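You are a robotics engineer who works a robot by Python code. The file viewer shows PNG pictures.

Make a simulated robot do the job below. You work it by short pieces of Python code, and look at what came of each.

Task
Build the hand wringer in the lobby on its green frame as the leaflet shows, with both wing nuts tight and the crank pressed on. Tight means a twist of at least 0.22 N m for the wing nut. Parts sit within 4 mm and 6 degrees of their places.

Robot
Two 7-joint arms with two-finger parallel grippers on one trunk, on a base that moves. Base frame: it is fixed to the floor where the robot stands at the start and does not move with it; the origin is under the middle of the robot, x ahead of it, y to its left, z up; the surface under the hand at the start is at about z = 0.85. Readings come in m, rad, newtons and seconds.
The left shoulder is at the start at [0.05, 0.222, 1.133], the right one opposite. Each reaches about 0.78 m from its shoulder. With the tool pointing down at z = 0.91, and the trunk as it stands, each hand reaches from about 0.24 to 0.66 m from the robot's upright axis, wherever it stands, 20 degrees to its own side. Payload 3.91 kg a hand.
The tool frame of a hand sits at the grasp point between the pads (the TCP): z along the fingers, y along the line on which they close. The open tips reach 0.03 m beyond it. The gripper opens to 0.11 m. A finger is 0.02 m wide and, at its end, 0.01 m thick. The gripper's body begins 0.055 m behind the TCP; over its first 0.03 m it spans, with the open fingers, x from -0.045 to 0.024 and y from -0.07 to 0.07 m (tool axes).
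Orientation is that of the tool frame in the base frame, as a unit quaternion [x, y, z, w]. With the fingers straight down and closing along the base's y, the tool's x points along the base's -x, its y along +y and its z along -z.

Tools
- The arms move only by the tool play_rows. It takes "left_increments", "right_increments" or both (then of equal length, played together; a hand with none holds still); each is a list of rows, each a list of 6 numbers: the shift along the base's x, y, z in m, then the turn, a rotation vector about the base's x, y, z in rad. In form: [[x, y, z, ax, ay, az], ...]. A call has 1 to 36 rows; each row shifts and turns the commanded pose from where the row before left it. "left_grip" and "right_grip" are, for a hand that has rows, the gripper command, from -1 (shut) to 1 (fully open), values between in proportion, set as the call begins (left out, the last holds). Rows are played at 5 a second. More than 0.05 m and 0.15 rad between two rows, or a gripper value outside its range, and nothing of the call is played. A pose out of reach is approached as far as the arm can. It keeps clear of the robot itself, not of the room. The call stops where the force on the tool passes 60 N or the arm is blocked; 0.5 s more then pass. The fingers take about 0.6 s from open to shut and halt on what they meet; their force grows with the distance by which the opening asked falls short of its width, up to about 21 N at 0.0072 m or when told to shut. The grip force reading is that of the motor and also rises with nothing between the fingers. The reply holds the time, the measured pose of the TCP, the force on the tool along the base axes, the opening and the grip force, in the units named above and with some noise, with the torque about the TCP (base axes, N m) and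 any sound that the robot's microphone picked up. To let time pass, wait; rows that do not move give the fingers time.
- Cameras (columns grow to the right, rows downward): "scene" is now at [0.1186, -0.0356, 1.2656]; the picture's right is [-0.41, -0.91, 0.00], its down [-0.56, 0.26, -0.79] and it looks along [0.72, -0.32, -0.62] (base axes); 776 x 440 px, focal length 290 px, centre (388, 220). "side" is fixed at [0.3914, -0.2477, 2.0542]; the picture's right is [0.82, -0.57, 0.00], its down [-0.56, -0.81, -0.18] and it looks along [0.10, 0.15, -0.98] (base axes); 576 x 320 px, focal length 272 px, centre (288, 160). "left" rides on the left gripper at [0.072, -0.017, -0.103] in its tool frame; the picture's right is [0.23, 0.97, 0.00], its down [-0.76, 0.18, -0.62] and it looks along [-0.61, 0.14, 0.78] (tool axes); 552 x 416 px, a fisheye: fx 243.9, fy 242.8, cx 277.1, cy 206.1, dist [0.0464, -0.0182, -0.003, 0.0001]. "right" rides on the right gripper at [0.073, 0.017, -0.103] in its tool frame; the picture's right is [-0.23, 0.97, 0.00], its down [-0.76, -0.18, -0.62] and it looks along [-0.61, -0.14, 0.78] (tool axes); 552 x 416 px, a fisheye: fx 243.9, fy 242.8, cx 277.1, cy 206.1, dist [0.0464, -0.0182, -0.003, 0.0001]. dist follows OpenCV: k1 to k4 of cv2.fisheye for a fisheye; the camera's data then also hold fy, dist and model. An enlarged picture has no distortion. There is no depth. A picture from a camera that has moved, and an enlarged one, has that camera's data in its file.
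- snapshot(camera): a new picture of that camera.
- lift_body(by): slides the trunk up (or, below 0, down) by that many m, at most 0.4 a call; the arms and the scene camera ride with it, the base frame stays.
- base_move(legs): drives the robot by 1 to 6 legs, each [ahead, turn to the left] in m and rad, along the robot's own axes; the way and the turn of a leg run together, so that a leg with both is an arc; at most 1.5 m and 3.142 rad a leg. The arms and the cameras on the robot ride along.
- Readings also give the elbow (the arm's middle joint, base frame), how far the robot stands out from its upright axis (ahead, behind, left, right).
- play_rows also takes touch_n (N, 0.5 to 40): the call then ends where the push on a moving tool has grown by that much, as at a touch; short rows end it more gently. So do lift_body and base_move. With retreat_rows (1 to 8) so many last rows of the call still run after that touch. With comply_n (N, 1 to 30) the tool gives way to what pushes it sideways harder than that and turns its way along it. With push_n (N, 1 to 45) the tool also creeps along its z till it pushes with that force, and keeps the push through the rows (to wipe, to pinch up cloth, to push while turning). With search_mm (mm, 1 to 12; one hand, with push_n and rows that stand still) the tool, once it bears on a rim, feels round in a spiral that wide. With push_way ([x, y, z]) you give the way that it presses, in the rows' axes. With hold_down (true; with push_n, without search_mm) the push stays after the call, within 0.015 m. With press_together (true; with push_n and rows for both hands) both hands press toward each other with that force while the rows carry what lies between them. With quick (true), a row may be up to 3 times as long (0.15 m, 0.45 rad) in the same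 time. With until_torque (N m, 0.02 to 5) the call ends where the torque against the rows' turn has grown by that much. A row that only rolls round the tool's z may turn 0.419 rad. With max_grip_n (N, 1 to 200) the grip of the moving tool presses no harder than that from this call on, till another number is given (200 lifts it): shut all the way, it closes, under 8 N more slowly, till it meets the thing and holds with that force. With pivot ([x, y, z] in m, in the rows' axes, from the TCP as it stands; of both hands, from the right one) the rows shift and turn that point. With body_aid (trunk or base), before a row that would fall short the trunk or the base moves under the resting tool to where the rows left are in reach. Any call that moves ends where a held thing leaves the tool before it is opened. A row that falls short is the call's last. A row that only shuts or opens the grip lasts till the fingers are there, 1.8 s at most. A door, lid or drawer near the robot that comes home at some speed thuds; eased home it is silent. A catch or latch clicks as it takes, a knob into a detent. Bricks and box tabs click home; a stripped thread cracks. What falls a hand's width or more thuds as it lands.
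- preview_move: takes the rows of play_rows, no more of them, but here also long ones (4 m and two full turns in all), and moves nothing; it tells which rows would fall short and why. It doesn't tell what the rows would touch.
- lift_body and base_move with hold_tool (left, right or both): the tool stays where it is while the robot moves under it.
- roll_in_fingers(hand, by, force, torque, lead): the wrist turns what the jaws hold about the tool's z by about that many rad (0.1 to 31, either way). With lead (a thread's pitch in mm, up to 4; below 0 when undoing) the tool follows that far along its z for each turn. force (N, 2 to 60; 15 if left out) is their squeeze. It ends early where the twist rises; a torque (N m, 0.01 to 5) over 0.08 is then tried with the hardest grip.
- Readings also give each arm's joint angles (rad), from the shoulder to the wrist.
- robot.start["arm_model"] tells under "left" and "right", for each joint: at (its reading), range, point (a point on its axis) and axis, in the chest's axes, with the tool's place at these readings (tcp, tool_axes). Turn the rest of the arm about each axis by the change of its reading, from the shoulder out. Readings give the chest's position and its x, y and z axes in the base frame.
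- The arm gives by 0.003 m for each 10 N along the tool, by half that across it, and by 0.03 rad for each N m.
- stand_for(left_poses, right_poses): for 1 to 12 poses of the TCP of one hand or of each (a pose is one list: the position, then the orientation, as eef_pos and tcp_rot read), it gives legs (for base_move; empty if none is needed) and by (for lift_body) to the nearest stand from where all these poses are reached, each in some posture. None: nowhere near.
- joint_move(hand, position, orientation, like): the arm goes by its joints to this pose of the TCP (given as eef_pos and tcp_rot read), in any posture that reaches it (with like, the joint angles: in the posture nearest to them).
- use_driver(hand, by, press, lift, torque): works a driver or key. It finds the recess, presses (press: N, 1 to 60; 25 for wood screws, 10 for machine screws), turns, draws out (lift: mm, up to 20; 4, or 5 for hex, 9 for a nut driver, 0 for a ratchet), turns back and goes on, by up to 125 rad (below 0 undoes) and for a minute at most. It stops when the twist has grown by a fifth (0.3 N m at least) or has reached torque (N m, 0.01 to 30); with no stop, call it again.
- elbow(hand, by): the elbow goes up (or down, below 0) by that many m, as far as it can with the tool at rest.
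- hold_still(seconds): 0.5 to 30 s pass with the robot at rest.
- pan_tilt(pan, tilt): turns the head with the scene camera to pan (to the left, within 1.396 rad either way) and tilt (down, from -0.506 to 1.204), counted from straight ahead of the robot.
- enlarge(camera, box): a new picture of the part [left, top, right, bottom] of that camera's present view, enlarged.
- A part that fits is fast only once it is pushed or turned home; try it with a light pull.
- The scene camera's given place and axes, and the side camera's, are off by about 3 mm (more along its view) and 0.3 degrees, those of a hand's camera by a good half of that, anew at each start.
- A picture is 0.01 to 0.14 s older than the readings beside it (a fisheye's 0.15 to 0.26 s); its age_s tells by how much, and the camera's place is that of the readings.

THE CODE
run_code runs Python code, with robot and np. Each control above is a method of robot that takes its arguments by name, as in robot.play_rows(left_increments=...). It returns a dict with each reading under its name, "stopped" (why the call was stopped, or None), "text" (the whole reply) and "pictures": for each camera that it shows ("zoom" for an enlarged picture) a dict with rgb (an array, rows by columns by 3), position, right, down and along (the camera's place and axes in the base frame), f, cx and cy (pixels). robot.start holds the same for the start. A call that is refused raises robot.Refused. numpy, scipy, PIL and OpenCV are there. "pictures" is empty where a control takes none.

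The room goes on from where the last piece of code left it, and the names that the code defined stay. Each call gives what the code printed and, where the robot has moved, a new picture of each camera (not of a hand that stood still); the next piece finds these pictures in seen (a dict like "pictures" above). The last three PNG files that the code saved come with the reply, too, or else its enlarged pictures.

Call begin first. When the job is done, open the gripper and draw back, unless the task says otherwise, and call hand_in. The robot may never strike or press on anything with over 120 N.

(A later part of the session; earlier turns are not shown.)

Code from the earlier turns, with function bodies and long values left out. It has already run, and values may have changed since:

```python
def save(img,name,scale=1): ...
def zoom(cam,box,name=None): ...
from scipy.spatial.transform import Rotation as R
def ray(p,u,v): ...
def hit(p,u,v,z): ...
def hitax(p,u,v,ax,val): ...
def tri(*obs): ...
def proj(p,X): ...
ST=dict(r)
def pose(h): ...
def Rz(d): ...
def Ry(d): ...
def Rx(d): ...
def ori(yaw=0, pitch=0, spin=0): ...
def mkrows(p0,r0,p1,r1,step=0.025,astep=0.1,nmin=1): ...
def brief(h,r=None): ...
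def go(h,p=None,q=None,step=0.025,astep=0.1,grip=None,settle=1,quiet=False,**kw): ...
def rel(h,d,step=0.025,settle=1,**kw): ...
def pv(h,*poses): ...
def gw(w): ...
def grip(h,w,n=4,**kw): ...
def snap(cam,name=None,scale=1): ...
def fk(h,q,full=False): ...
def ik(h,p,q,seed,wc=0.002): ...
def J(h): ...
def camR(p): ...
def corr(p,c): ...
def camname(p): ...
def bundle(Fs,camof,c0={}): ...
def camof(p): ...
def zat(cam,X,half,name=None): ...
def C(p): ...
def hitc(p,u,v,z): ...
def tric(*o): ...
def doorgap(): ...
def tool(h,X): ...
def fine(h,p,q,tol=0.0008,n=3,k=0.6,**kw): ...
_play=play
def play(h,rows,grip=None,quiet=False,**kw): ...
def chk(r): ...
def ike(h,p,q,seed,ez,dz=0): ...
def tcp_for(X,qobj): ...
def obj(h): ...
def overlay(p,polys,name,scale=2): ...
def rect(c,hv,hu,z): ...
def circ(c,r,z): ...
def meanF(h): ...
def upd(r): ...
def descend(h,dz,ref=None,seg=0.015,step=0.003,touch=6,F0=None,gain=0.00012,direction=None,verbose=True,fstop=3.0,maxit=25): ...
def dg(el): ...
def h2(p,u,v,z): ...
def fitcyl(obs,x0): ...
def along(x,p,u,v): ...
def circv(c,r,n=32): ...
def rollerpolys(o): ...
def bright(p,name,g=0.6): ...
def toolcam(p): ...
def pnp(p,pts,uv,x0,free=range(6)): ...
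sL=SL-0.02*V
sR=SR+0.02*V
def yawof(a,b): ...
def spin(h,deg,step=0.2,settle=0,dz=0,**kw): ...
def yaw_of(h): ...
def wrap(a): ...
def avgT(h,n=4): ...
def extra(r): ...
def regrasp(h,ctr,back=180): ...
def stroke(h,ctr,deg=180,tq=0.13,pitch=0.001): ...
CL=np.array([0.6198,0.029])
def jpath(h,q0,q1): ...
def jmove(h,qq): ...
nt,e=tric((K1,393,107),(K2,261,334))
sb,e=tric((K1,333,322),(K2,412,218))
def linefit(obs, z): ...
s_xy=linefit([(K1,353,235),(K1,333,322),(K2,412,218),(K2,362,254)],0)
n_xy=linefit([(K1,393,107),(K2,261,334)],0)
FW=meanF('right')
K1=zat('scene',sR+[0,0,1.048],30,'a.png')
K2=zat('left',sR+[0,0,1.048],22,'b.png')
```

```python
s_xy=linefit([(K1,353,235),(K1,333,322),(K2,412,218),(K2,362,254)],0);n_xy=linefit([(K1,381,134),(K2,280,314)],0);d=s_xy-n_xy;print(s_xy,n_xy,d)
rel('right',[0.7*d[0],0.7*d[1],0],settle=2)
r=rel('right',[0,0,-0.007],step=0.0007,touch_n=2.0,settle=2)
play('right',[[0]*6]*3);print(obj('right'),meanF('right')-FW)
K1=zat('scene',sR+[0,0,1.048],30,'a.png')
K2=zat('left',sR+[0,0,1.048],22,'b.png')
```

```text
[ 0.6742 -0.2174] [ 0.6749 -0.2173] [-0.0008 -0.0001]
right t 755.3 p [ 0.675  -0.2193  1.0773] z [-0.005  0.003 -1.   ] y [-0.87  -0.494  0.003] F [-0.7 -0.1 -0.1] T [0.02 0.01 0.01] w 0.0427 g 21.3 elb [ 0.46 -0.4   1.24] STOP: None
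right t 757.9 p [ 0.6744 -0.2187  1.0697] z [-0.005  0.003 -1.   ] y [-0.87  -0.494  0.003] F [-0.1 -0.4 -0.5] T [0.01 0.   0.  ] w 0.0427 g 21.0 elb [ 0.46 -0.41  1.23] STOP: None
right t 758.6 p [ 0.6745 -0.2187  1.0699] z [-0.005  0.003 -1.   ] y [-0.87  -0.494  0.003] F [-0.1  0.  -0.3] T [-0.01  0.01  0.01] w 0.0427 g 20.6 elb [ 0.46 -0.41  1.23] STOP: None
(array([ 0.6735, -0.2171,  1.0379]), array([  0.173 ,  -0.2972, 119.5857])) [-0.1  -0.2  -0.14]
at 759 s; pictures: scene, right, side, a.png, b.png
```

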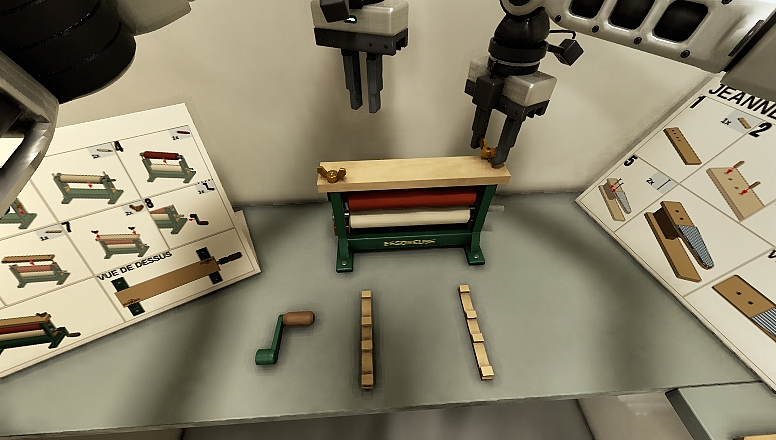

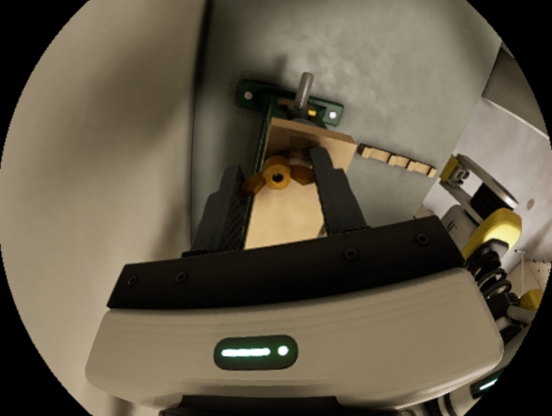

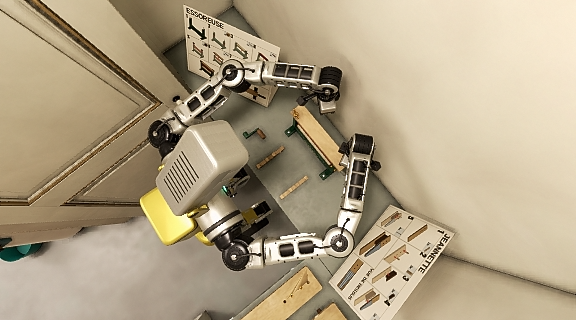

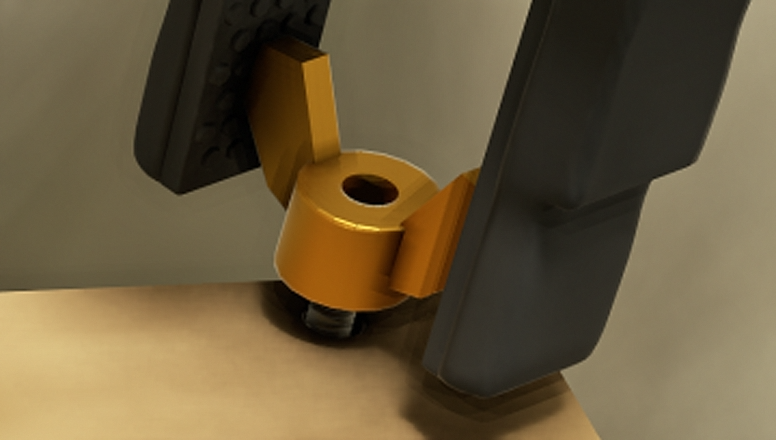

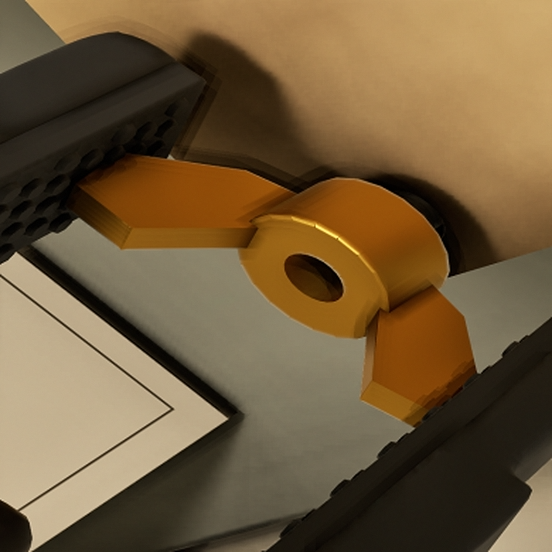

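```python
chk(go('left',[0.65,0.09,1.17],ori(-10),settle=0))
for k in range(2):
    piv=list(map(float,pose('right')[1].apply([-0.0015,0,0])))
    r=spin('right',-110,step=0.13,push_n=4,until_torque=0.15,pivot=piv);print(obj('right'),J('right')[6])
    if r['stopped']: break
play('right',[[0]*6]*3);f=meanF('right');print(f);z0=pose('right')[0][2]
rel('right',[f[0]*0.00015,f[1]*0.00015,0.002],settle=3);print(meanF('right'))
rel('right',[0,0,0.002],settle=3);print(meanF('right'),pose('right')[0][2]-z0)
rel('right',[0,0,-0.0018],settle=3);print(meanF('right'))
K1=zat('scene',sR+[0,0,1.04],30,'a.png')
```

```text
left t 760.2 p [0.6515 0.0928 1.1695] z [ 0.004  0.004 -1.   ] y [0.173 0.985 0.004] F [-0.8 -0.2 -0.3] T [-0.02  0.    0.04] w 0.0198 g 0.0 elb [0.45 0.29 1.29] STOP: None
right t 763.6 p [ 0.6742 -0.2186  1.0682] z [ 0.006  0.002 -1.   ] y [-0.167  0.986  0.001] F [ 1.5 -0.9  4.2] T [-0.02 -0.02  0.02] w 0.0427 g 20.9 elb [ 0.46 -0.41  1.23] STOP: None
(array([ 0.6761, -0.2182,  1.0362]), array([ 0.0853, -0.3524,  9.6413])) 0.63
right t 767.1 p [ 0.6749 -0.2171  1.0668] z [ 0.004 -0.007 -1.   ] y [ 0.984 -0.18   0.005] F [ 0.2 -3.1  3.4] T [-0.04  0.09  0.01] w 0.0427 g 21.4 elb [ 0.46 -0.41  1.22] STOP: None
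(array([ 0.6747, -0.219 ,  1.0348]), array([   0.2788,   -0.3816, -100.3898])) 2.55
right t 767.9 p [ 0.6749 -0.2172  1.0667] z [ 0.006 -0.001 -1.   ] y [ 0.983 -0.186  0.006] F [-0.4 -3.   4.2] T [-0.1   0.04  0.06] w 0.0427 g 20.8 elb [ 0.46 -0.41  1.22] STOP: None
[-0.51 -3.32  3.73]
right t 768.8 p [ 0.6749 -0.2172  1.0667] z [ 0.006 -0.001 -1.   ] y [ 0.983 -0.183  0.006] F [-0.1 -3.6  1.4] T [-0.09  0.03 -0.03] w 0.0427 g 20.7 elb [ 0.46 -0.41  1.22] STOP: None
[-0.24 -3.46  2.04]
right t 769.7 p [ 0.675  -0.2172  1.0668] z [ 0.003 -0.    -1.   ] y [ 0.983 -0.183  0.003] F [-1.1 -3.6 -1.7] T [-0.06  0.   -0.05] w 0.0427 g 20.7 elb [ 0.46 -0.41  1.22] STOP: None
[-0.75 -3.64 -1.43] 9.999999999998899e-05
right t 770.6 p [ 0.6749 -0.2172  1.0667] z [ 0.006 -0.001 -1.   ] y [ 0.983 -0.183  0.006] F [ 0.3 -4.4  2. ] T [-0.09  0.02 -0.03] w 0.0427 g 20.6 elb [ 0.46 -0.41  1.22] STOP: None
[-0.33 -3.82  1.72]
at 771 s; pictures: scene, right, left, side, a.png
```

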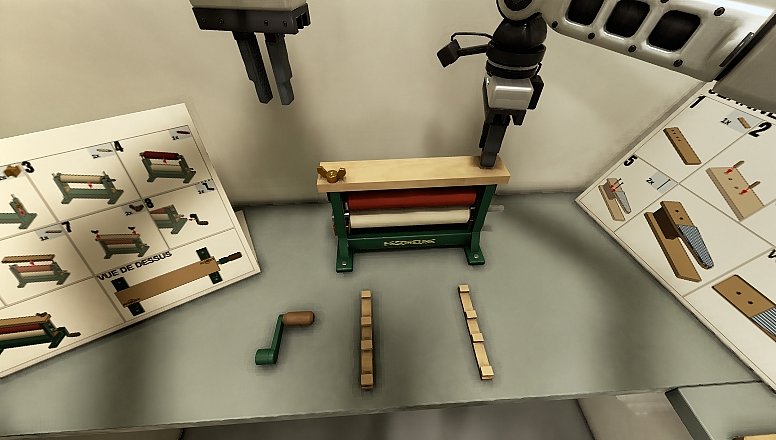

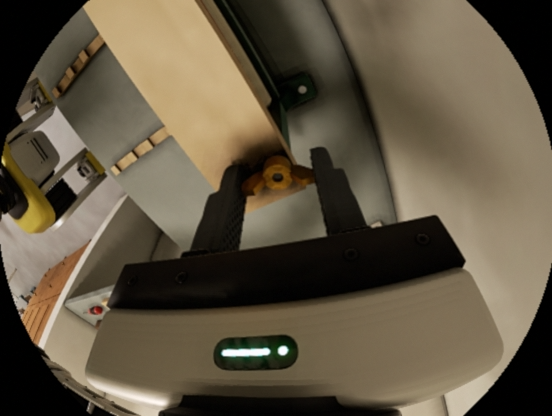

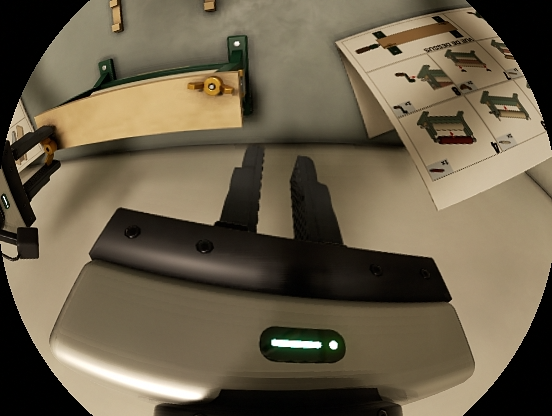

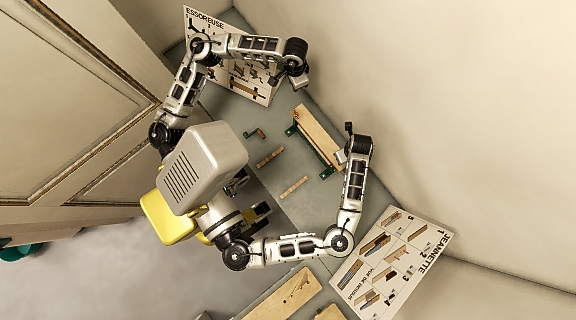

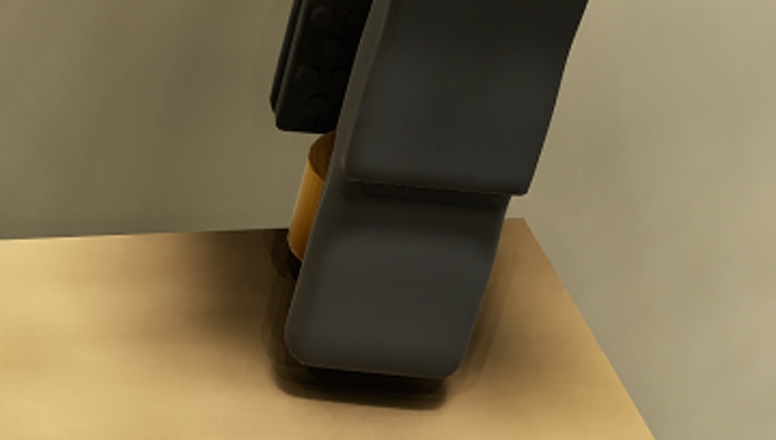

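```python
CR=np.array([0.6748,-0.2182])
for i in range(12):
    r=stroke('right',CR)
    if r['stopped'] or pose('right')[0][2]<1.0585: break
K3=zat('scene',sR+[0,0,1.04],30,'c.png')
N5=zat('right',sR+[0,0,1.04],50);bright(N5,'a.png',0.8)
```

```text
t 782.2 w 0.043 F0 [ 0.1 -0.1 -0.1] yaw 79.7 -> -100.9 p [ 0.6744 -0.2184  1.0656] T [-0.06 -0.02  0.05] F [-2.  -3.7 -0.7] j7 2.56 []
t 794.1 w 0.0427 F0 [-0.5  0.1  0.2] yaw 79.3 -> -101.0 p [ 0.6736 -0.2188  1.0655] T [-0.1  -0.03  0.04] F [-0.4 -4.8 -0.1] j7 2.559 []
t 804.7 w 0.043 F0 [0.3 0.  0.1] yaw 79.3 -> -100.9 p [ 0.6754 -0.2183  1.0651] T [-0.02 -0.   -0.02] F [-0.5 -2.8  0.4] j7 2.56 []
t 817.1 w 0.0425 F0 [0.2 0.2 0.1] yaw 79.0 -> -101.1 p [ 0.6761 -0.2193  1.0641] T [-0.13 -0.05  0.05] F [ 0.  -6.2  0. ] j7 2.564 []
t 830.1 w 0.043 F0 [ 0.6 -0.2  0.2] yaw 78.6 -> -101.6 p [ 0.6754 -0.2179  1.0645] T [0.1  0.03 0.03] F [ 4.3  3.4 -0.1] j7 2.578 []
t 843.1 w 0.0426 F0 [-0.3 -0.1  0. ] yaw 78.3 -> -101.8 p [ 0.6757 -0.2171  1.0628] T [-0.01 -0.02  0.03] F [-4.2 -0.1  0.6] j7 2.576 []
t 856.6 w 0.0426 F0 [-2.2  0.6 -0.2] yaw 78.0 -> -83.5 p [ 0.6746 -0.2176  1.0621] T [ 0.01  0.02 -0.07] F [-0.3  0.1  0. ] j7 2.26 ['stopped in row 20 (right hand): the torque grew by the amount asked; the commanded pose is now the measured one']
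at 857 s; pictures: scene, right, side, c.png, a.png
```

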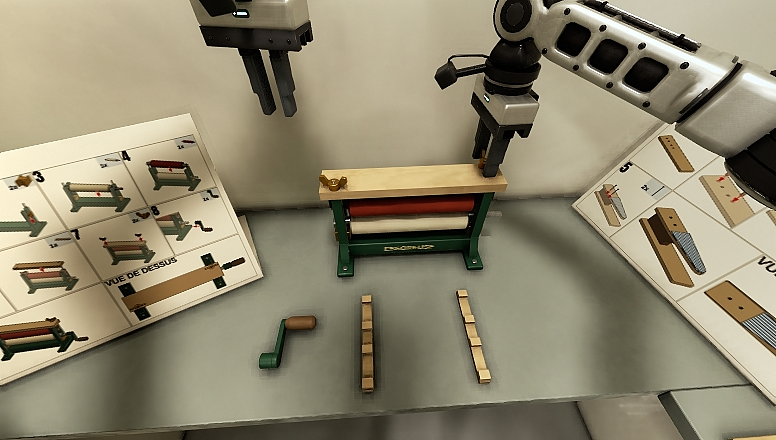

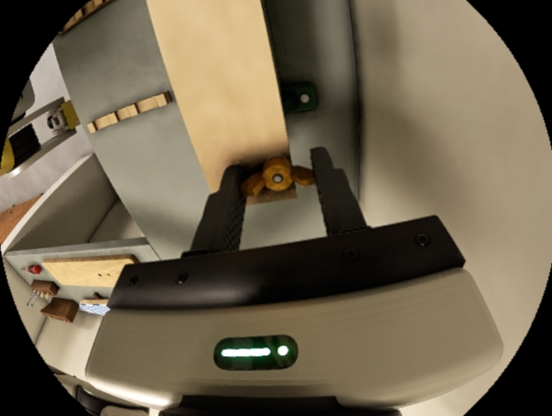

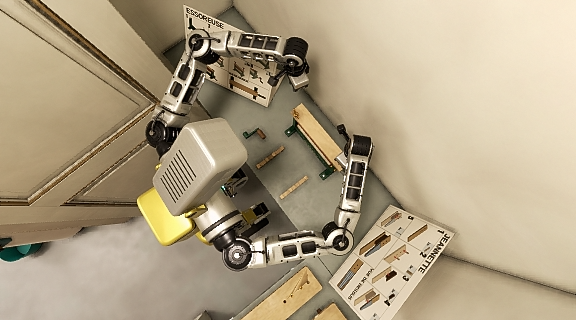

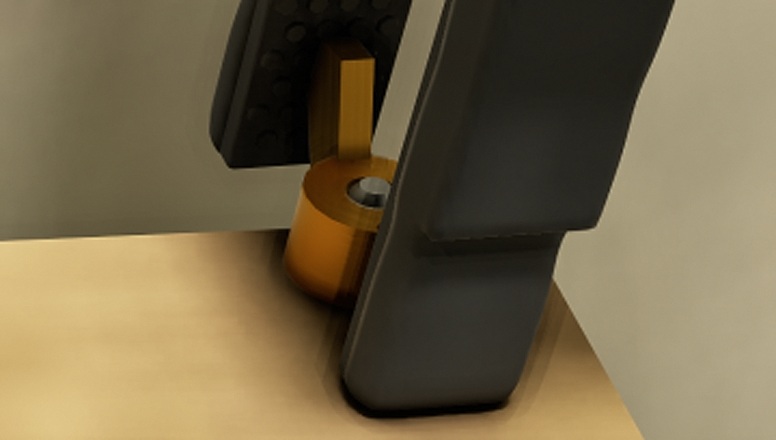

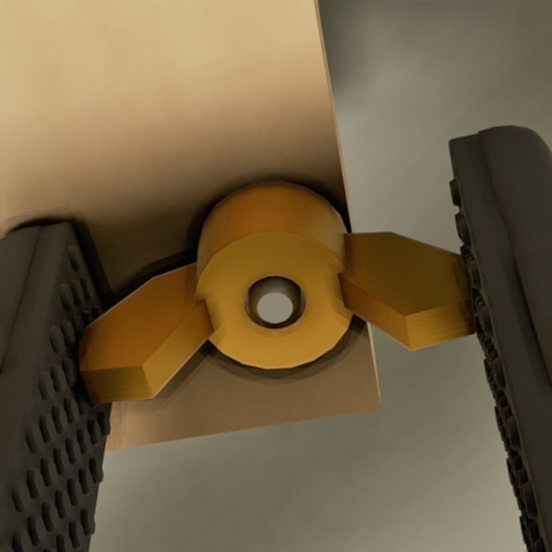

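```python
def tighten(h,target=0.33,maxdeg=120,d=0.02):
    y0=yaw_of(h);tot=0
    while tot<np.radians(maxdeg):
        r=_play(h,[[0,0,-0.001*d/6.283,0,0,-d]]+[[0]*6]*2,quiet=True);tot+=d
        T,Fm=avgT(h,4)
        print(round(np.degrees(tot),1),'yaw',round(wrap(yaw_of(h)-y0),1),'Tz',round(T[2]-TZ0,3),'F',Fm.round(1),'w',ST[h+'_gripper_width'],extra(r))
        if T[2]-TZ0>target or r['stopped']: break
        d=0.01 if T[2]-TZ0>target-0.12 else (0.02 if T[2]-TZ0>0.06 else 0.03)
    return T[2]-TZ0
grip('right',0.058,n=3);T,Fm=avgT('right',12);TZ0=T[2];print(T,Fm)
regrasp('right',CR);brief('right')
tighten('right',0.33,maxdeg=60)
N5=zat('right',sR+[0,0,1.04],50);bright(N5,'a.png',0.8)
```

```text
right t 857.6 p [ 0.6746 -0.2176  1.0621] z [ 0.006  0.    -1.   ] y [0.994 0.113 0.006] F [0.4 0.3 0. ] T [ 0.01 -0.01  0.01] w 0.0578 g 0.1 elb [ 0.46 -0.41  1.19] STOP: None
[-0.0025 -0.005   0.0067] [-0.1    -0.0167  0.2167]
right t 866.3 p [ 0.6749 -0.2185  1.0613] z [-0.007 -0.002 -1.   ] y [-0.994 -0.113  0.007] F [-0.1  0.5  0.3] T [-0.01 -0.01  0.01] w 0.0426 g 20.5 elb [ 0.46 -0.41  1.2 ] STOP: None
1.1 yaw -0.8 Tz 0.046 F [-0.  -0.5  0.3] w 0.0426 []
2.9 yaw -2.8 Tz 0.046 F [ 0.3 -0.3 -0. ] w 0.0426 []
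4.6 yaw -4.2 Tz 0.046 F [-3.1 -1.5  0.2] w 0.0426 []
6.3 yaw -6.2 Tz 0.066 F [-3.  -0.2 -0.1] w 0.0426 []
7.4 yaw -7.0 Tz 0.053 F [-3.2 -2.1  1.6] w 0.0426 []
9.2 yaw -9.1 Tz 0.051 F [-2.3  0.1  1.6] w 0.0426 []
10.9 yaw -10.9 Tz 0.066 F [ 0.4 -0.3  2.6] w 0.0426 []
12.0 yaw -11.7 Tz 0.061 F [-2.  -0.2  2.6] w 0.0426 []
13.2 yaw -13.3 Tz 0.073 F [-2.9 -0.2  2.5] w 0.0426 []
14.3 yaw -14.0 Tz 0.061 F [-2.7 -0.   2.6] w 0.0426 []
15.5 yaw -15.4 Tz 0.061 F [-0.2 -0.4 -0.1] w 0.0426 []
16.6 yaw -16.3 Tz 0.061 F [ 0.5 -0.4  2.2] w 0.0426 []
17.8 yaw -17.6 Tz 0.071 F [0.3 0.  2.5] w 0.0426 []
18.9 yaw -18.7 Tz 0.071 F [-2.2  0.1  2.3] w 0.0426 []
20.1 yaw -20.1 Tz 0.091 F [-2.6 -0.4  2.9] w 0.0426 []
21.2 yaw -21.1 Tz 0.076 F [-2.2 -0.   2.9] w 0.0426 []
22.3 yaw -22.2 Tz 0.088 F [0.3 0.2 3. ] w 0.0426 []
23.5 yaw -23.3 Tz 0.096 F [-2.9 -0.3  2.9] w 0.0426 []
24.6 yaw -24.7 Tz 0.078 F [0.2 0.4 2.6] w 0.0426 []
25.8 yaw -25.6 Tz 0.101 F [-0.3 -2.   2.6] w 0.0426 []
26.9 yaw -26.7 Tz 0.088 F [-0.3 -2.1  3.1] w 0.0426 []
28.1 yaw -28.1 Tz 0.016 F [ 0.7 -2.8  0.3] w 0.0426 []
29.8 yaw -29.7 Tz 0.076 F [ 0.3 -0.1  0.2] w 0.0426 []
30.9 yaw -30.7 Tz 0.091 F [ 0.4 -0.9  3.1] w 0.0426 []
32.1 yaw -31.9 Tz 0.078 F [ 0.1 -2.8  0.7] w 0.0426 []
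33.2 yaw -33.3 Tz 0.078 F [ 0.1 -2.6  0.8] w 0.0426 []
34.4 yaw -34.2 Tz 0.073 F [ 0.5 -0.4  0.2] w 0.0426 []
35.5 yaw -35.6 Tz 0.088 F [ 0.2 -0.6  2.2] w 0.0426 []
36.7 yaw -36.5 Tz 0.113 F [-2.2 -0.5  2.4] w 0.0426 []
37.8 yaw -37.8 Tz 0.078 F [-0.2  0.   0.2] w 0.0426 []
39.0 yaw -39.0 Tz 0.101 F [-0.4 -0.2  0.3] w 0.0426 []
40.1 yaw -40.0 Tz 0.083 F [0.  0.3 0.3] w 0.0426 []
41.3 yaw -41.2 Tz 0.096 F [ 0.7 -0.4  2.2] w 0.0426 []
42.4 yaw -42.5 Tz 0.106 F [ 0.6 -2.   2.9] w 0.0426 []
43.5 yaw -43.4 Tz 0.106 F [0.5 0.1 2.6] w 0.0426 []
44.7 yaw -44.7 Tz 0.101 F [ 3.4 -0.5  2.8] w 0.0426 []
45.8 yaw -45.7 Tz 0.093 F [ 0.8 -2.2  3.1] w 0.0426 []
47.0 yaw -47.2 Tz 0.108 F [ 1.2 -2.2  2.8] w 0.0426 []
48.1 yaw -48.1 Tz 0.091 F [-0.7 -2.8 -0. ] w 0.0426 []
49.3 yaw -49.3 Tz 0.096 F [ 0.5 -0.8  0.2] w 0.0426 []
50.4 yaw -50.3 Tz 0.116 F [-0.3 -0.1  0.4] w 0.0426 []
51.6 yaw -51.6 Tz 0.103 F [ 0.8 -0.4  0.2] w 0.0426 []
52.7 yaw -52.7 Tz 0.126 F [-0.2  0.   0.2] w 0.0426 []
53.9 yaw -53.8 Tz 0.098 F [-2.8  0.6 -0.4] w 0.0426 []
55.0 yaw -55.0 Tz 0.133 F [ 0.5  0.1 -0.3] w 0.0426 []
56.1 yaw -56.1 Tz 0.098 F [-3.   0.1  0. ] w 0.0426 []
57.3 yaw -57.2 Tz 0.153 F [-1.   0.3  0.2] w 0.0426 []
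58.4 yaw -58.4 Tz 0.128 F [-0.1 -0.2 -0.2] w 0.0426 []
59.6 yaw -59.8 Tz 0.116 F [ 0.4 -2.5 -0.1] w 0.0426 []
60.7 yaw -60.6 Tz 0.083 F [ 0.6 -0.6  0.2] w 0.0426 []
at 961 s; pictures: scene, right, side, a.png
```

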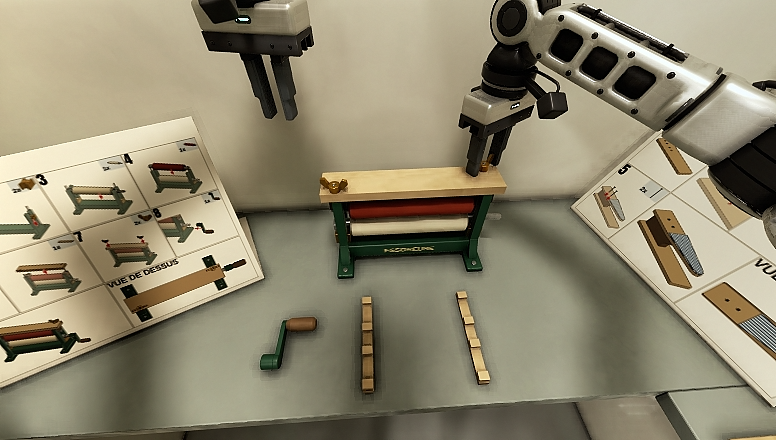

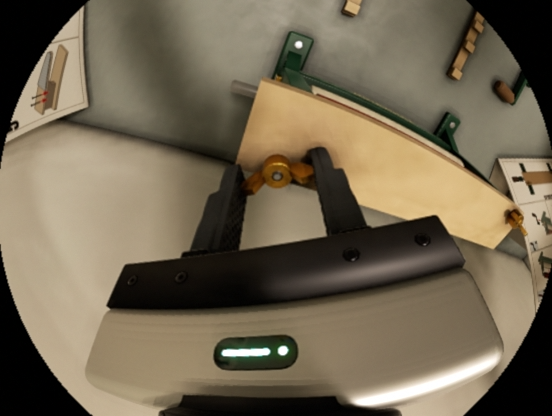

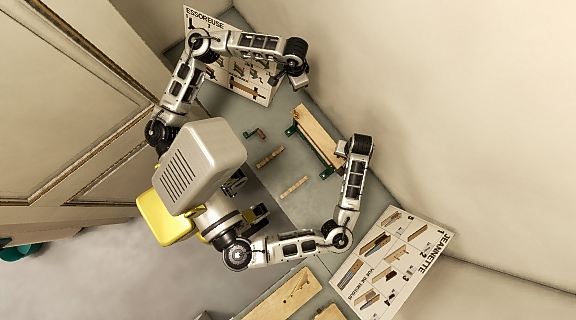

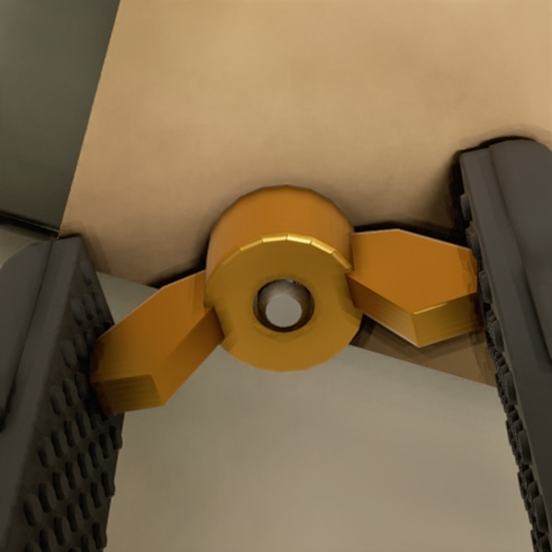

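```python
def tighten(h,target,ymin,d=0.12):
    while True:
        if yaw_of(h)-np.degrees(d)<ymin: return False
        r=_play(h,[[0,0,-0.001*d/6.283/2,0,0,-d/2]]*2+[[0]*6]*1,quiet=True)
        T,Fm=avgT(h,5)
        print('yaw',round(yaw_of(h),1),'Tz',round(T[2]-TZ0,3),'F',Fm.round(1),'z',pose(h)[0][2],'w',ST[h+'_gripper_width'],extra(r))
        if T[2]-TZ0>target or r['stopped']: return True
done=tighten('right',0.31,-100)
N5=zat('right',sR+[0,0,1.04],50);bright(N5,'a.png',0.8);print(ST['chest position'])
```

```text
yaw 29.1 Tz 0.117 F [ 0.7 -0.7  0.5] z 1.0619 w 0.0426 []
yaw 22.1 Tz 0.083 F [ 0.6 -0.6  2.3] z 1.0618 w 0.0425 []
yaw 14.8 Tz 0.047 F [ 0.3 -0.2  0.4] z 1.0605 w 0.042 []
yaw 8.0 Tz -0.059 F [0.1 0.3 0.4] z 1.0606 w 0.04 []
yaw 1.1 Tz -0.071 F [ 2.1 -0.   0.1] z 1.0603 w 0.0161 []
yaw -5.7 Tz 0.003 F [-0.2 -0.5  0.1] z 1.0602 w 0.0158 []
yaw -12.3 Tz 0.077 F [ 0.2 -0.2 -0. ] z 1.0602 w 0.0158 []
yaw -19.2 Tz 0.095 F [-0.2 -2.5 -0. ] z 1.0602 w 0.0158 []
yaw -26.3 Tz 0.087 F [ 2.  -2.   0.3] z 1.0602 w 0.0161 []
yaw -33.0 Tz 0.087 F [-0.3 -2.9  0.2] z 1.0619 w 0.0165 []
yaw -39.9 Tz 0.071 F [-0.8 -2.5 -0.3] z 1.0619 w 0.0168 []
yaw -46.7 Tz 0.027 F [-1.3 -2.6 -0.4] z 1.0621 w 0.0168 []
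yaw -54.0 Tz 0.017 F [ 0.2 -0.3 -0.2] z 1.0621 w 0.0166 []
yaw -61.1 Tz -0.053 F [-0.1 -2.5  0.3] z 1.0621 w 0.0163 []
yaw -67.4 Tz 0.071 F [-3.4 -3.2  0.2] z 1.0621 w 0.0161 []
yaw -74.3 Tz 0.071 F [-5.5 -2.8  0. ] z 1.062 w 0.0162 []
yaw -80.9 Tz 0.103 F [-2.3 -0.8 -0. ] z 1.062 w 0.0163 []
yaw -88.1 Tz 0.125 F [-2.6 -1.5 -0.1] z 1.0619 w 0.0166 []
yaw -95.1 Tz 0.135 F [-3.4 -3.1  0.1] z 1.0619 w 0.0166 []
[0.1469, -0.0533, 1.2022]
at 1006 s; pictures: scene, right, side, a.png
```

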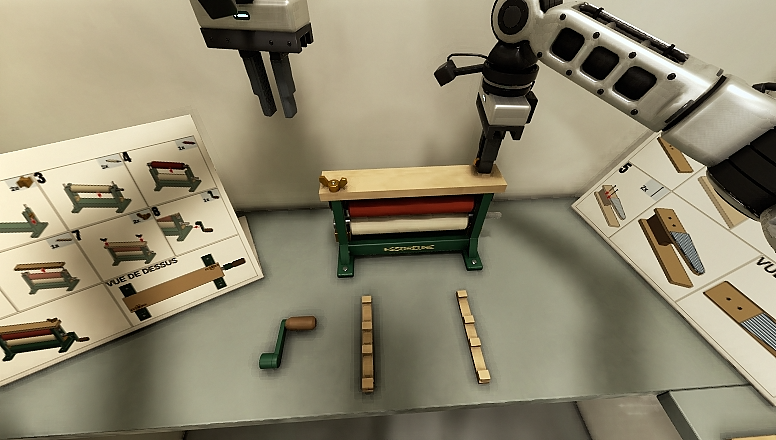

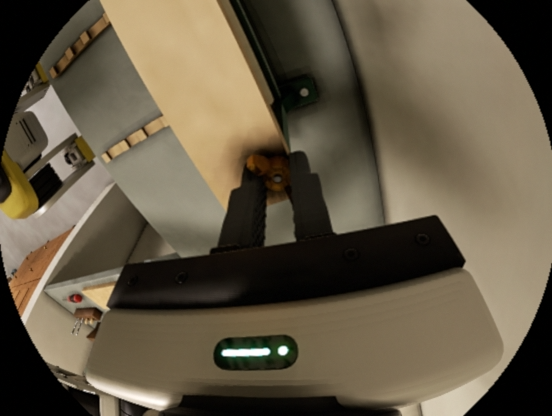

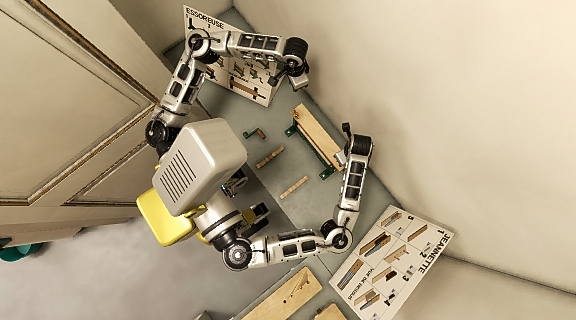

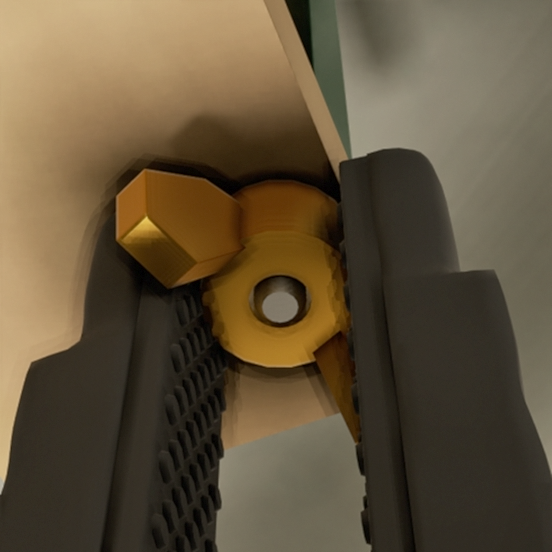

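```python
def regrasp_hub(h,ctr,back=195,z=None):
    y0=yaw_of(h);z=pose(h)[0][2] if z is None else z
    _play(h,[[0,0,0,0,0,0.06]]*2,quiet=True)
    _play(h,[[0]*6]*4,grip=gw(0.06),quiet=True)
    chk(spin(h,back-np.degrees(0.12),step=0.35,settle=2,quiet=True))
    tgt=np.array([ctr[0],ctr[1],z]);q=ori(y0+back)
    for i in range(3):
        p0,r0=pose(h)
        if np.linalg.norm((tgt-p0)[:2])<0.001 and abs(tgt[2]-p0[2])<0.0012 and (q*r0.inv()).magnitude()<0.012: break
        go(h,p0+0.6*(tgt-p0),R.from_rotvec(0.7*(q*r0.inv()).as_rotvec())*r0,settle=2,quiet=True)
    _play(h,[[0]*6]*6,grip=-1,quiet=True);brief(h)
regrasp_hub('right',CR,z=1.0615)
N4=zat('right',sR+[0,0,1.04],50);bright(N4,'a.png',0.8)
done=tighten('right',0.31,20)
N5=zat('right',sR+[0,0,1.04],50);bright(N5,'b.png',0.8)
```

```text
right t 1012.2 p [ 0.6744 -0.218   1.0624] z [-0.006 -0.    -1.   ] y [-0.985 -0.17   0.006] F [-0.7  0.  -0.5] T [-0.01  0.   -0.04] w 0.0165 g 20.8 elb [ 0.46 -0.41  1.2 ] STOP: None
yaw 93.0 Tz 0.087 F [0.6 0.8 2.7] z 1.0624 w 0.016 []
yaw 86.0 Tz 0.107 F [0.1 0.  0.2] z 1.0624 w 0.0165 []
yaw 79.1 Tz 0.109 F [-3.5 -0.5  0. ] z 1.0624 w 0.0167 []
yaw 72.6 Tz 0.147 F [-3.1 -0.4  2.1] z 1.0624 w 0.0167 []
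yaw 65.6 Tz 0.143 F [-3.1 -2.1  1.6] z 1.0624 w 0.0167 []
yaw 59.0 Tz 0.171 F [-2.5 -1.8 -0.1] z 1.0624 w 0.0168 []
yaw 51.8 Tz 0.183 F [-3.3 -2.5  1.7] z 1.0624 w 0.017 []
yaw 44.9 Tz 0.191 F [-3.4 -2.2  2. ] z 1.0623 w 0.0169 []
yaw 38.3 Tz 0.211 F [-3.1 -1.6  0. ] z 1.0623 w 0.0169 []
yaw 31.1 Tz 0.229 F [-3.  -0.1  1.5] z 1.0623 w 0.0169 []
yaw 24.7 Tz 0.211 F [0.  0.  0.4] z 1.0623 w 0.017 []
at 1037 s; pictures: scene, right, side, a.png, b.png
```

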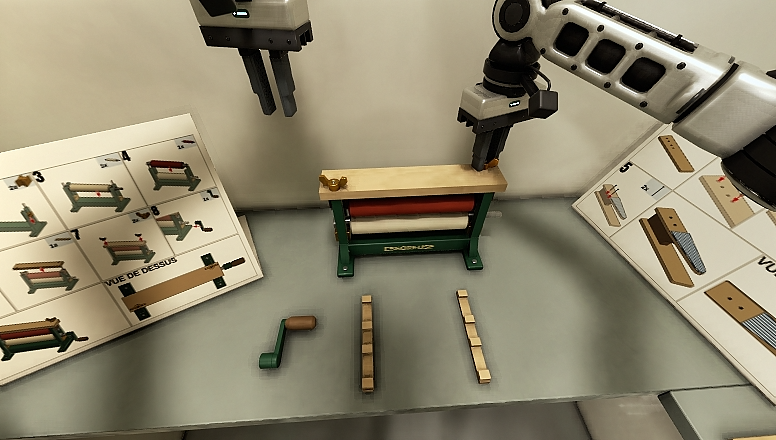

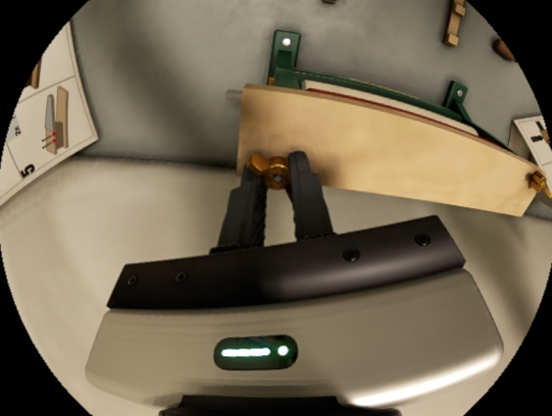

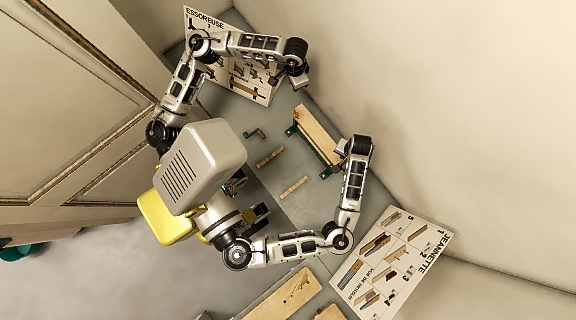

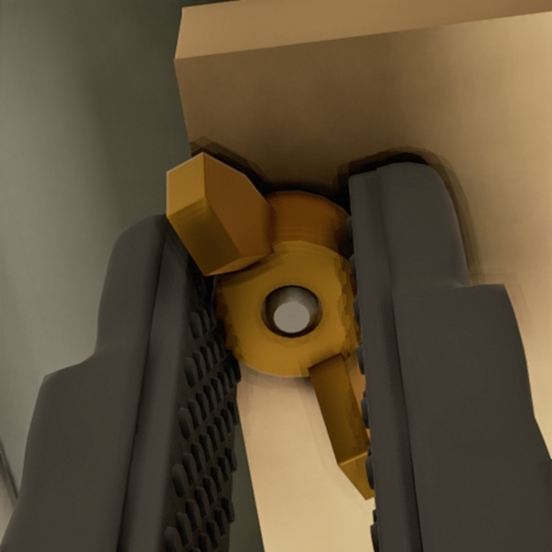

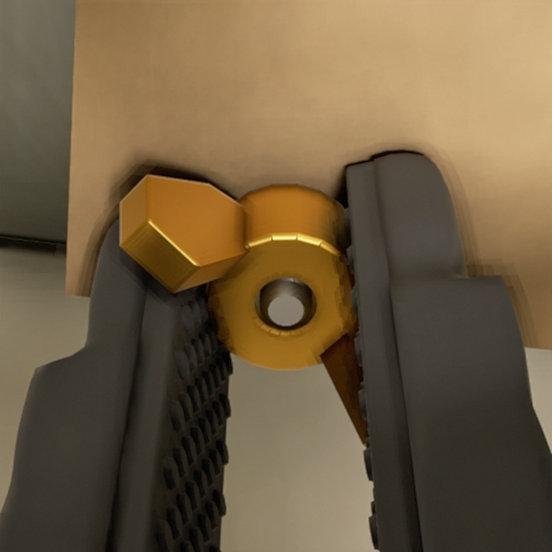

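```python
def tighten(h,target,ymin,d=0.12):
    while True:
        if yaw_of(h)-np.degrees(d)<ymin: return False
        r=_play(h,[[0,0,-0.001*d/6.283/2,0,0,-d/2]]*2+[[0]*6]*1,quiet=True)
        T,Fm=avgT(h,6)
        print('yaw',round(yaw_of(h),1),'Tz',round(T[2]-TZ0,3),'F',Fm.round(1),'z',pose(h)[0][2],'w',ST[h+'_gripper_width'],extra(r))
        if T[2]-TZ0>target or r['stopped'] or ST[h+'_gripper_width']>0.022: return True
done=tighten('right',0.305,-70,d=0.1)
N5=zat('right',sR+[0,0,1.04],50);bright(N5,'b.png',0.8)
```

```text
yaw 19.1 Tz 0.23 F [0.1 0.1 0.1] z 1.0623 w 0.017 []
yaw 13.2 Tz 0.203 F [-0.8 -1.7 -3.1] z 1.0623 w 0.017 []
yaw 7.6 Tz 0.247 F [-1.1  0.5 -3.6] z 1.0623 w 0.017 []
yaw 1.8 Tz 0.29 F [-3.6 -0.1 -3.4] z 1.0624 w 0.017 []
yaw -4.0 Tz 0.303 F [-1.9 -2.3 -3.4] z 1.0624 w 0.0168 []
yaw -9.6 Tz 0.287 F [-0.5  0.2 -0.6] z 1.0624 w 0.0168 []
yaw -15.4 Tz 0.312 F [-2.8  0.3 -0.6] z 1.0624 w 0.0172 []
at 1055 s; pictures: scene, right, side, b.png
```

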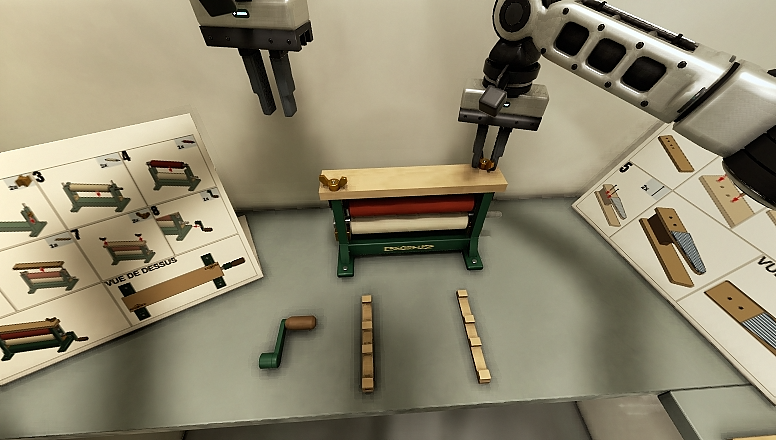

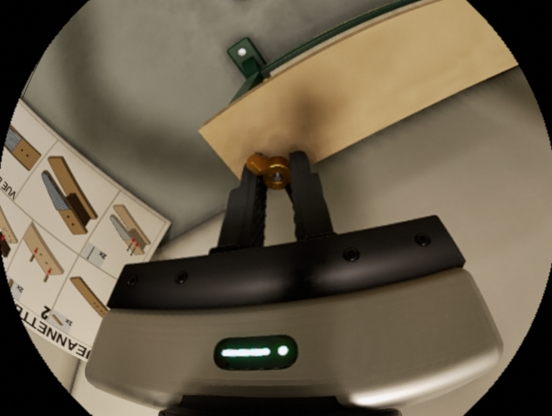

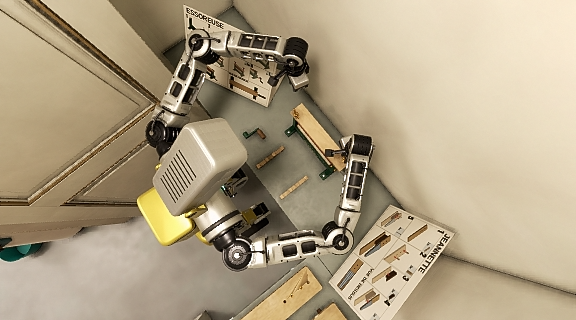

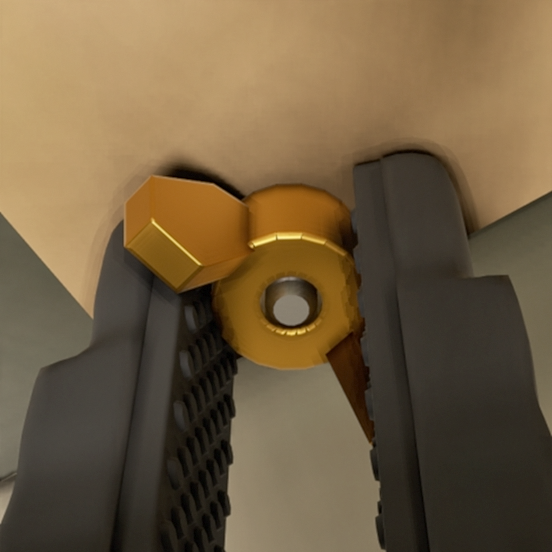

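```python
play('right',[[0,0,0,0,0,0.05]]*2,quiet=True)
grip('right',0.06,n=4)
chk(rel('right',[0,0,0.06],step=0.02,settle=0))
chk(go('right',[0.58,-0.33,1.15],ori(-10),settle=0))
chk(go('left',[CL[0],CL[1],1.11],ori(-8),settle=0,grip=gw(0.05)))
chk(spin('left',246-yaw_of('left'),step=0.3,settle=2))
fine('left',[CL[0],CL[1],1.09],ori(246),n=2)
N4=zat('left',sL+[0,0,1.04],50);bright(N4,'a.png',0.8)
chk(go('left',[CL[0],CL[1],1.0615],ori(246),step=0.006,touch_n=3,settle=2))
fine('left',[CL[0],CL[1],1.0615],ori(246),n=2,touch_n=3)
T,Fm=avgT('left',12);TZ0=T[2];print(T,Fm)
grip('left',0,n=6)
N5=zat('left',sL+[0,0,1.04],50);bright(N5,'b.png',0.8)
```

```text
right t 1057.6 p [ 0.6751 -0.2175  1.0629] z [-0.003  0.006 -1.   ] y [0.177 0.984 0.006] F [-0.2  0.5 -0.5] T [-0.01 -0.02 -0.02] w 0.0595 g 0.1 elb [ 0.46 -0.41  1.19] STOP: None
right t 1058.7 p [ 0.6742 -0.2189  1.1231] z [-0.002  0.004 -1.   ] y [0.177 0.984 0.004] F [-0.1 -0.2  0.9] T [ 0.03 -0.01  0.  ] w 0.0595 g 0.2 elb [ 0.47 -0.4   1.24] STOP: None
right t 1060.4 p [ 0.5805 -0.3288  1.1495] z [ 0.001  0.006 -1.   ] y [0.171 0.985 0.006] F [ 0.8 -0.7  0. ] T [-0.04  0.   -0.03] w 0.0595 g 0.2 elb [ 0.37 -0.51  1.25] STOP: None
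left t 1061.7 p [0.6197 0.0273 1.1119] z [ 0.006  0.002 -1.   ] y [0.144 0.99  0.002] F [ 1.1 -0.8 -0.7] T [ 0.01 -0.02 -0.03] w 0.0499 g 0.0 elb [0.47 0.27 1.27] STOP: None
left t 1065.3 p [0.6192 0.029  1.1113] z [-0.002 -0.001 -1.   ] y [ 0.915 -0.404 -0.001] F [ 0.  -0.2 -0.2] T [0.   0.   0.01] w 0.0499 g 0.1 elb [0.44 0.25 1.35] STOP: None
left t 1067.0 p [0.6192 0.0287 1.0901] z [ 0.001 -0.002 -1.   ] y [ 0.911 -0.412  0.002] F [ 0.6 -0.3 -0.7] T [-0.01 -0.01 -0.02] w 0.0499 g 0.1 elb [0.44 0.25 1.34] STOP: None
left t 1068.7 p [0.6196 0.0295 1.0604] z [-0.002 -0.001 -1.   ] y [ 0.915 -0.404 -0.001] F [0.6 0.8 0.8] T [-0.02  0.   -0.05] w 0.0499 g 0.0 elb [0.44 0.25 1.33] STOP: None
left t 1071.0 p [0.6188 0.0291 1.062 ] z [-0.002 -0.001 -1.   ] y [ 0.915 -0.404 -0.001] F [-0.7  0.   0.3] T [0.01 0.   0.  ] w 0.0499 g 0.1 elb [0.45 0.25 1.32] STOP: None
[-0.      0.0025 -0.0033] [ 0.0667  0.025  -0.0833]
left t 1076.8 p [0.6185 0.0291 1.0619] z [ 0.001  0.003 -1.   ] y [ 0.914 -0.407 -0.001] F [-2.5  0.6 -1.3] T [-0.03 -0.02 -0.07] w 0.0162 g 21.3 elb [0.45 0.25 1.32] STOP: None
at 1077 s; pictures: scene, right, left, side, a.png, b.png
```

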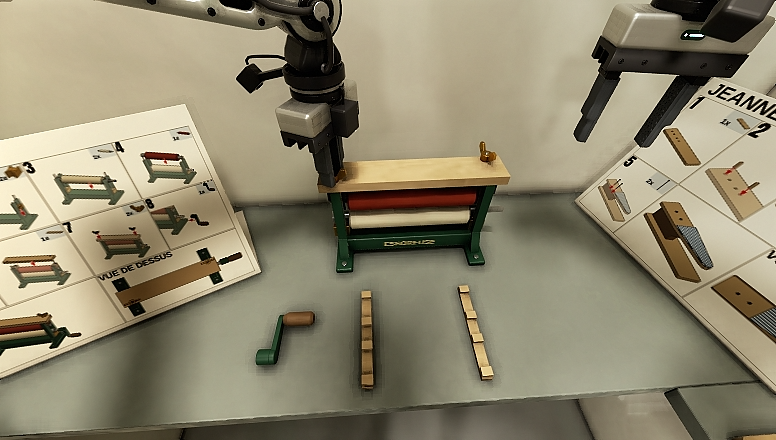

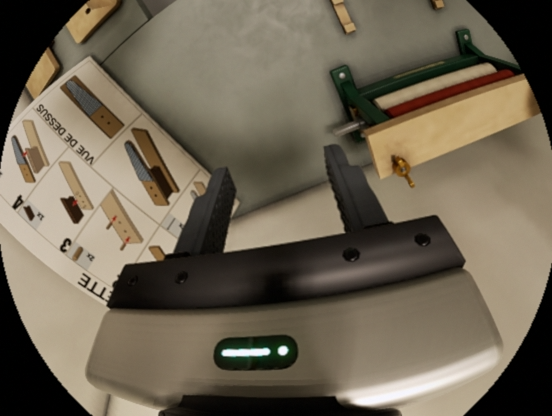

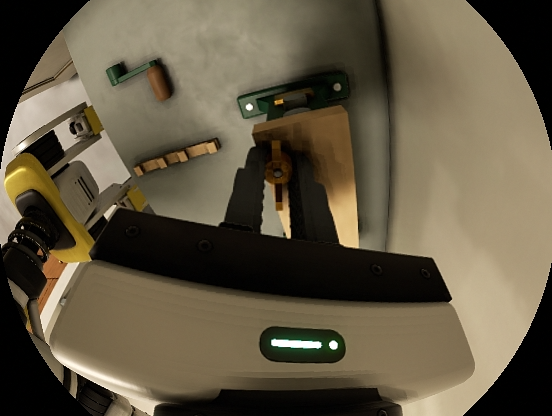

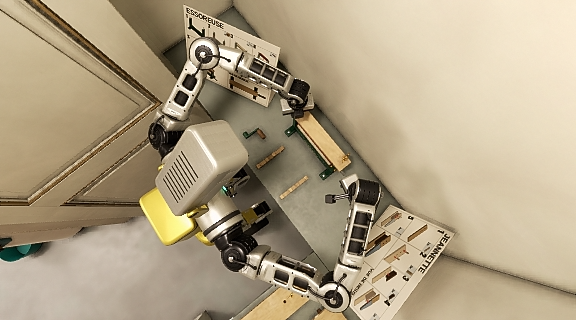

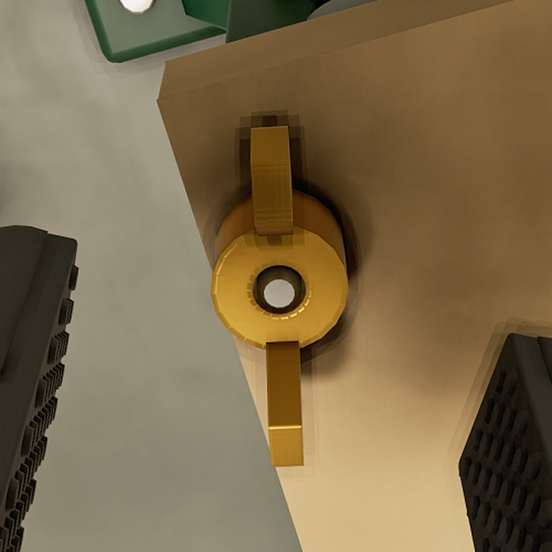

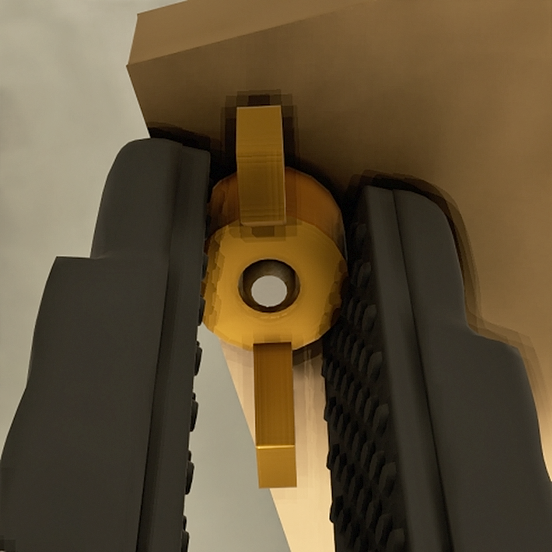

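```python
def tighten2(h,target,maxdeg):
    tot=0;Tz=0
    while tot<maxdeg:
        d=0.25 if Tz<0.2 else 0.1
        r=_play(h,[[0,0,-0.001*d/6.283/3,0,0,-d/3]]*3+[[0]*6]*1,quiet=True);tot+=np.degrees(d)
        T,Fm=avgT(h,6);Tz=T[2]-TZ0
        print(round(tot),'yaw',round(yaw_of(h),1),'Tz',round(Tz,3),'F',Fm.round(1),'z',pose(h)[0][2],'w',ST[h+'_gripper_width'],extra(r))
        if Tz>target or r['stopped'] or ST[h+'_gripper_width']>0.022: return True
    return False
print(tighten2('left',0.305,262))
N5=zat('left',sL+[0,0,1.04],50);bright(N5,'b.png',0.8)
```

```text
14 yaw -128.5 Tz 0.092 F [-0.3  2.8 -0. ] z 1.0608 w 0.0159 []
29 yaw -142.6 Tz 0.098 F [-2.8  1.1 -0.7] z 1.0608 w 0.0159 []
43 yaw -156.8 Tz 0.125 F [-2.4  3.  -0.2] z 1.0608 w 0.0159 []
57 yaw -171.3 Tz 0.128 F [-2.7  0.5 -0.4] z 1.0609 w 0.0166 []
72 yaw 174.5 Tz 0.147 F [-3.   0.4 -0.4] z 1.0609 w 0.0166 []
86 yaw 160.2 Tz 0.132 F [-0.1 -0.2 -0.3] z 1.0609 w 0.0166 []
100 yaw 145.8 Tz 0.178 F [-0.1 -2.6 -0.3] z 1.0609 w 0.0167 []
115 yaw 131.8 Tz 0.197 F [ 3.  -0.5 -0.4] z 1.0608 w 0.0169 []
129 yaw 117.3 Tz 0.238 F [-0.3 -0.2 -0.1] z 1.0608 w 0.0169 []
135 yaw 111.8 Tz 0.27 F [-0.4 -0.5 -0.3] z 1.0608 w 0.017 []
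140 yaw 106.1 Tz 0.263 F [-0.1 -0.2 -0.1] z 1.0608 w 0.017 []
146 yaw 100.2 Tz 0.248 F [-1.2 -0.6 -3. ] z 1.0608 w 0.0169 []
152 yaw 94.8 Tz 0.328 F [-1.8 -2.5 -1.3] z 1.0608 w 0.017 []
True
at 1113 s; pictures: scene, left, side, b.png
```

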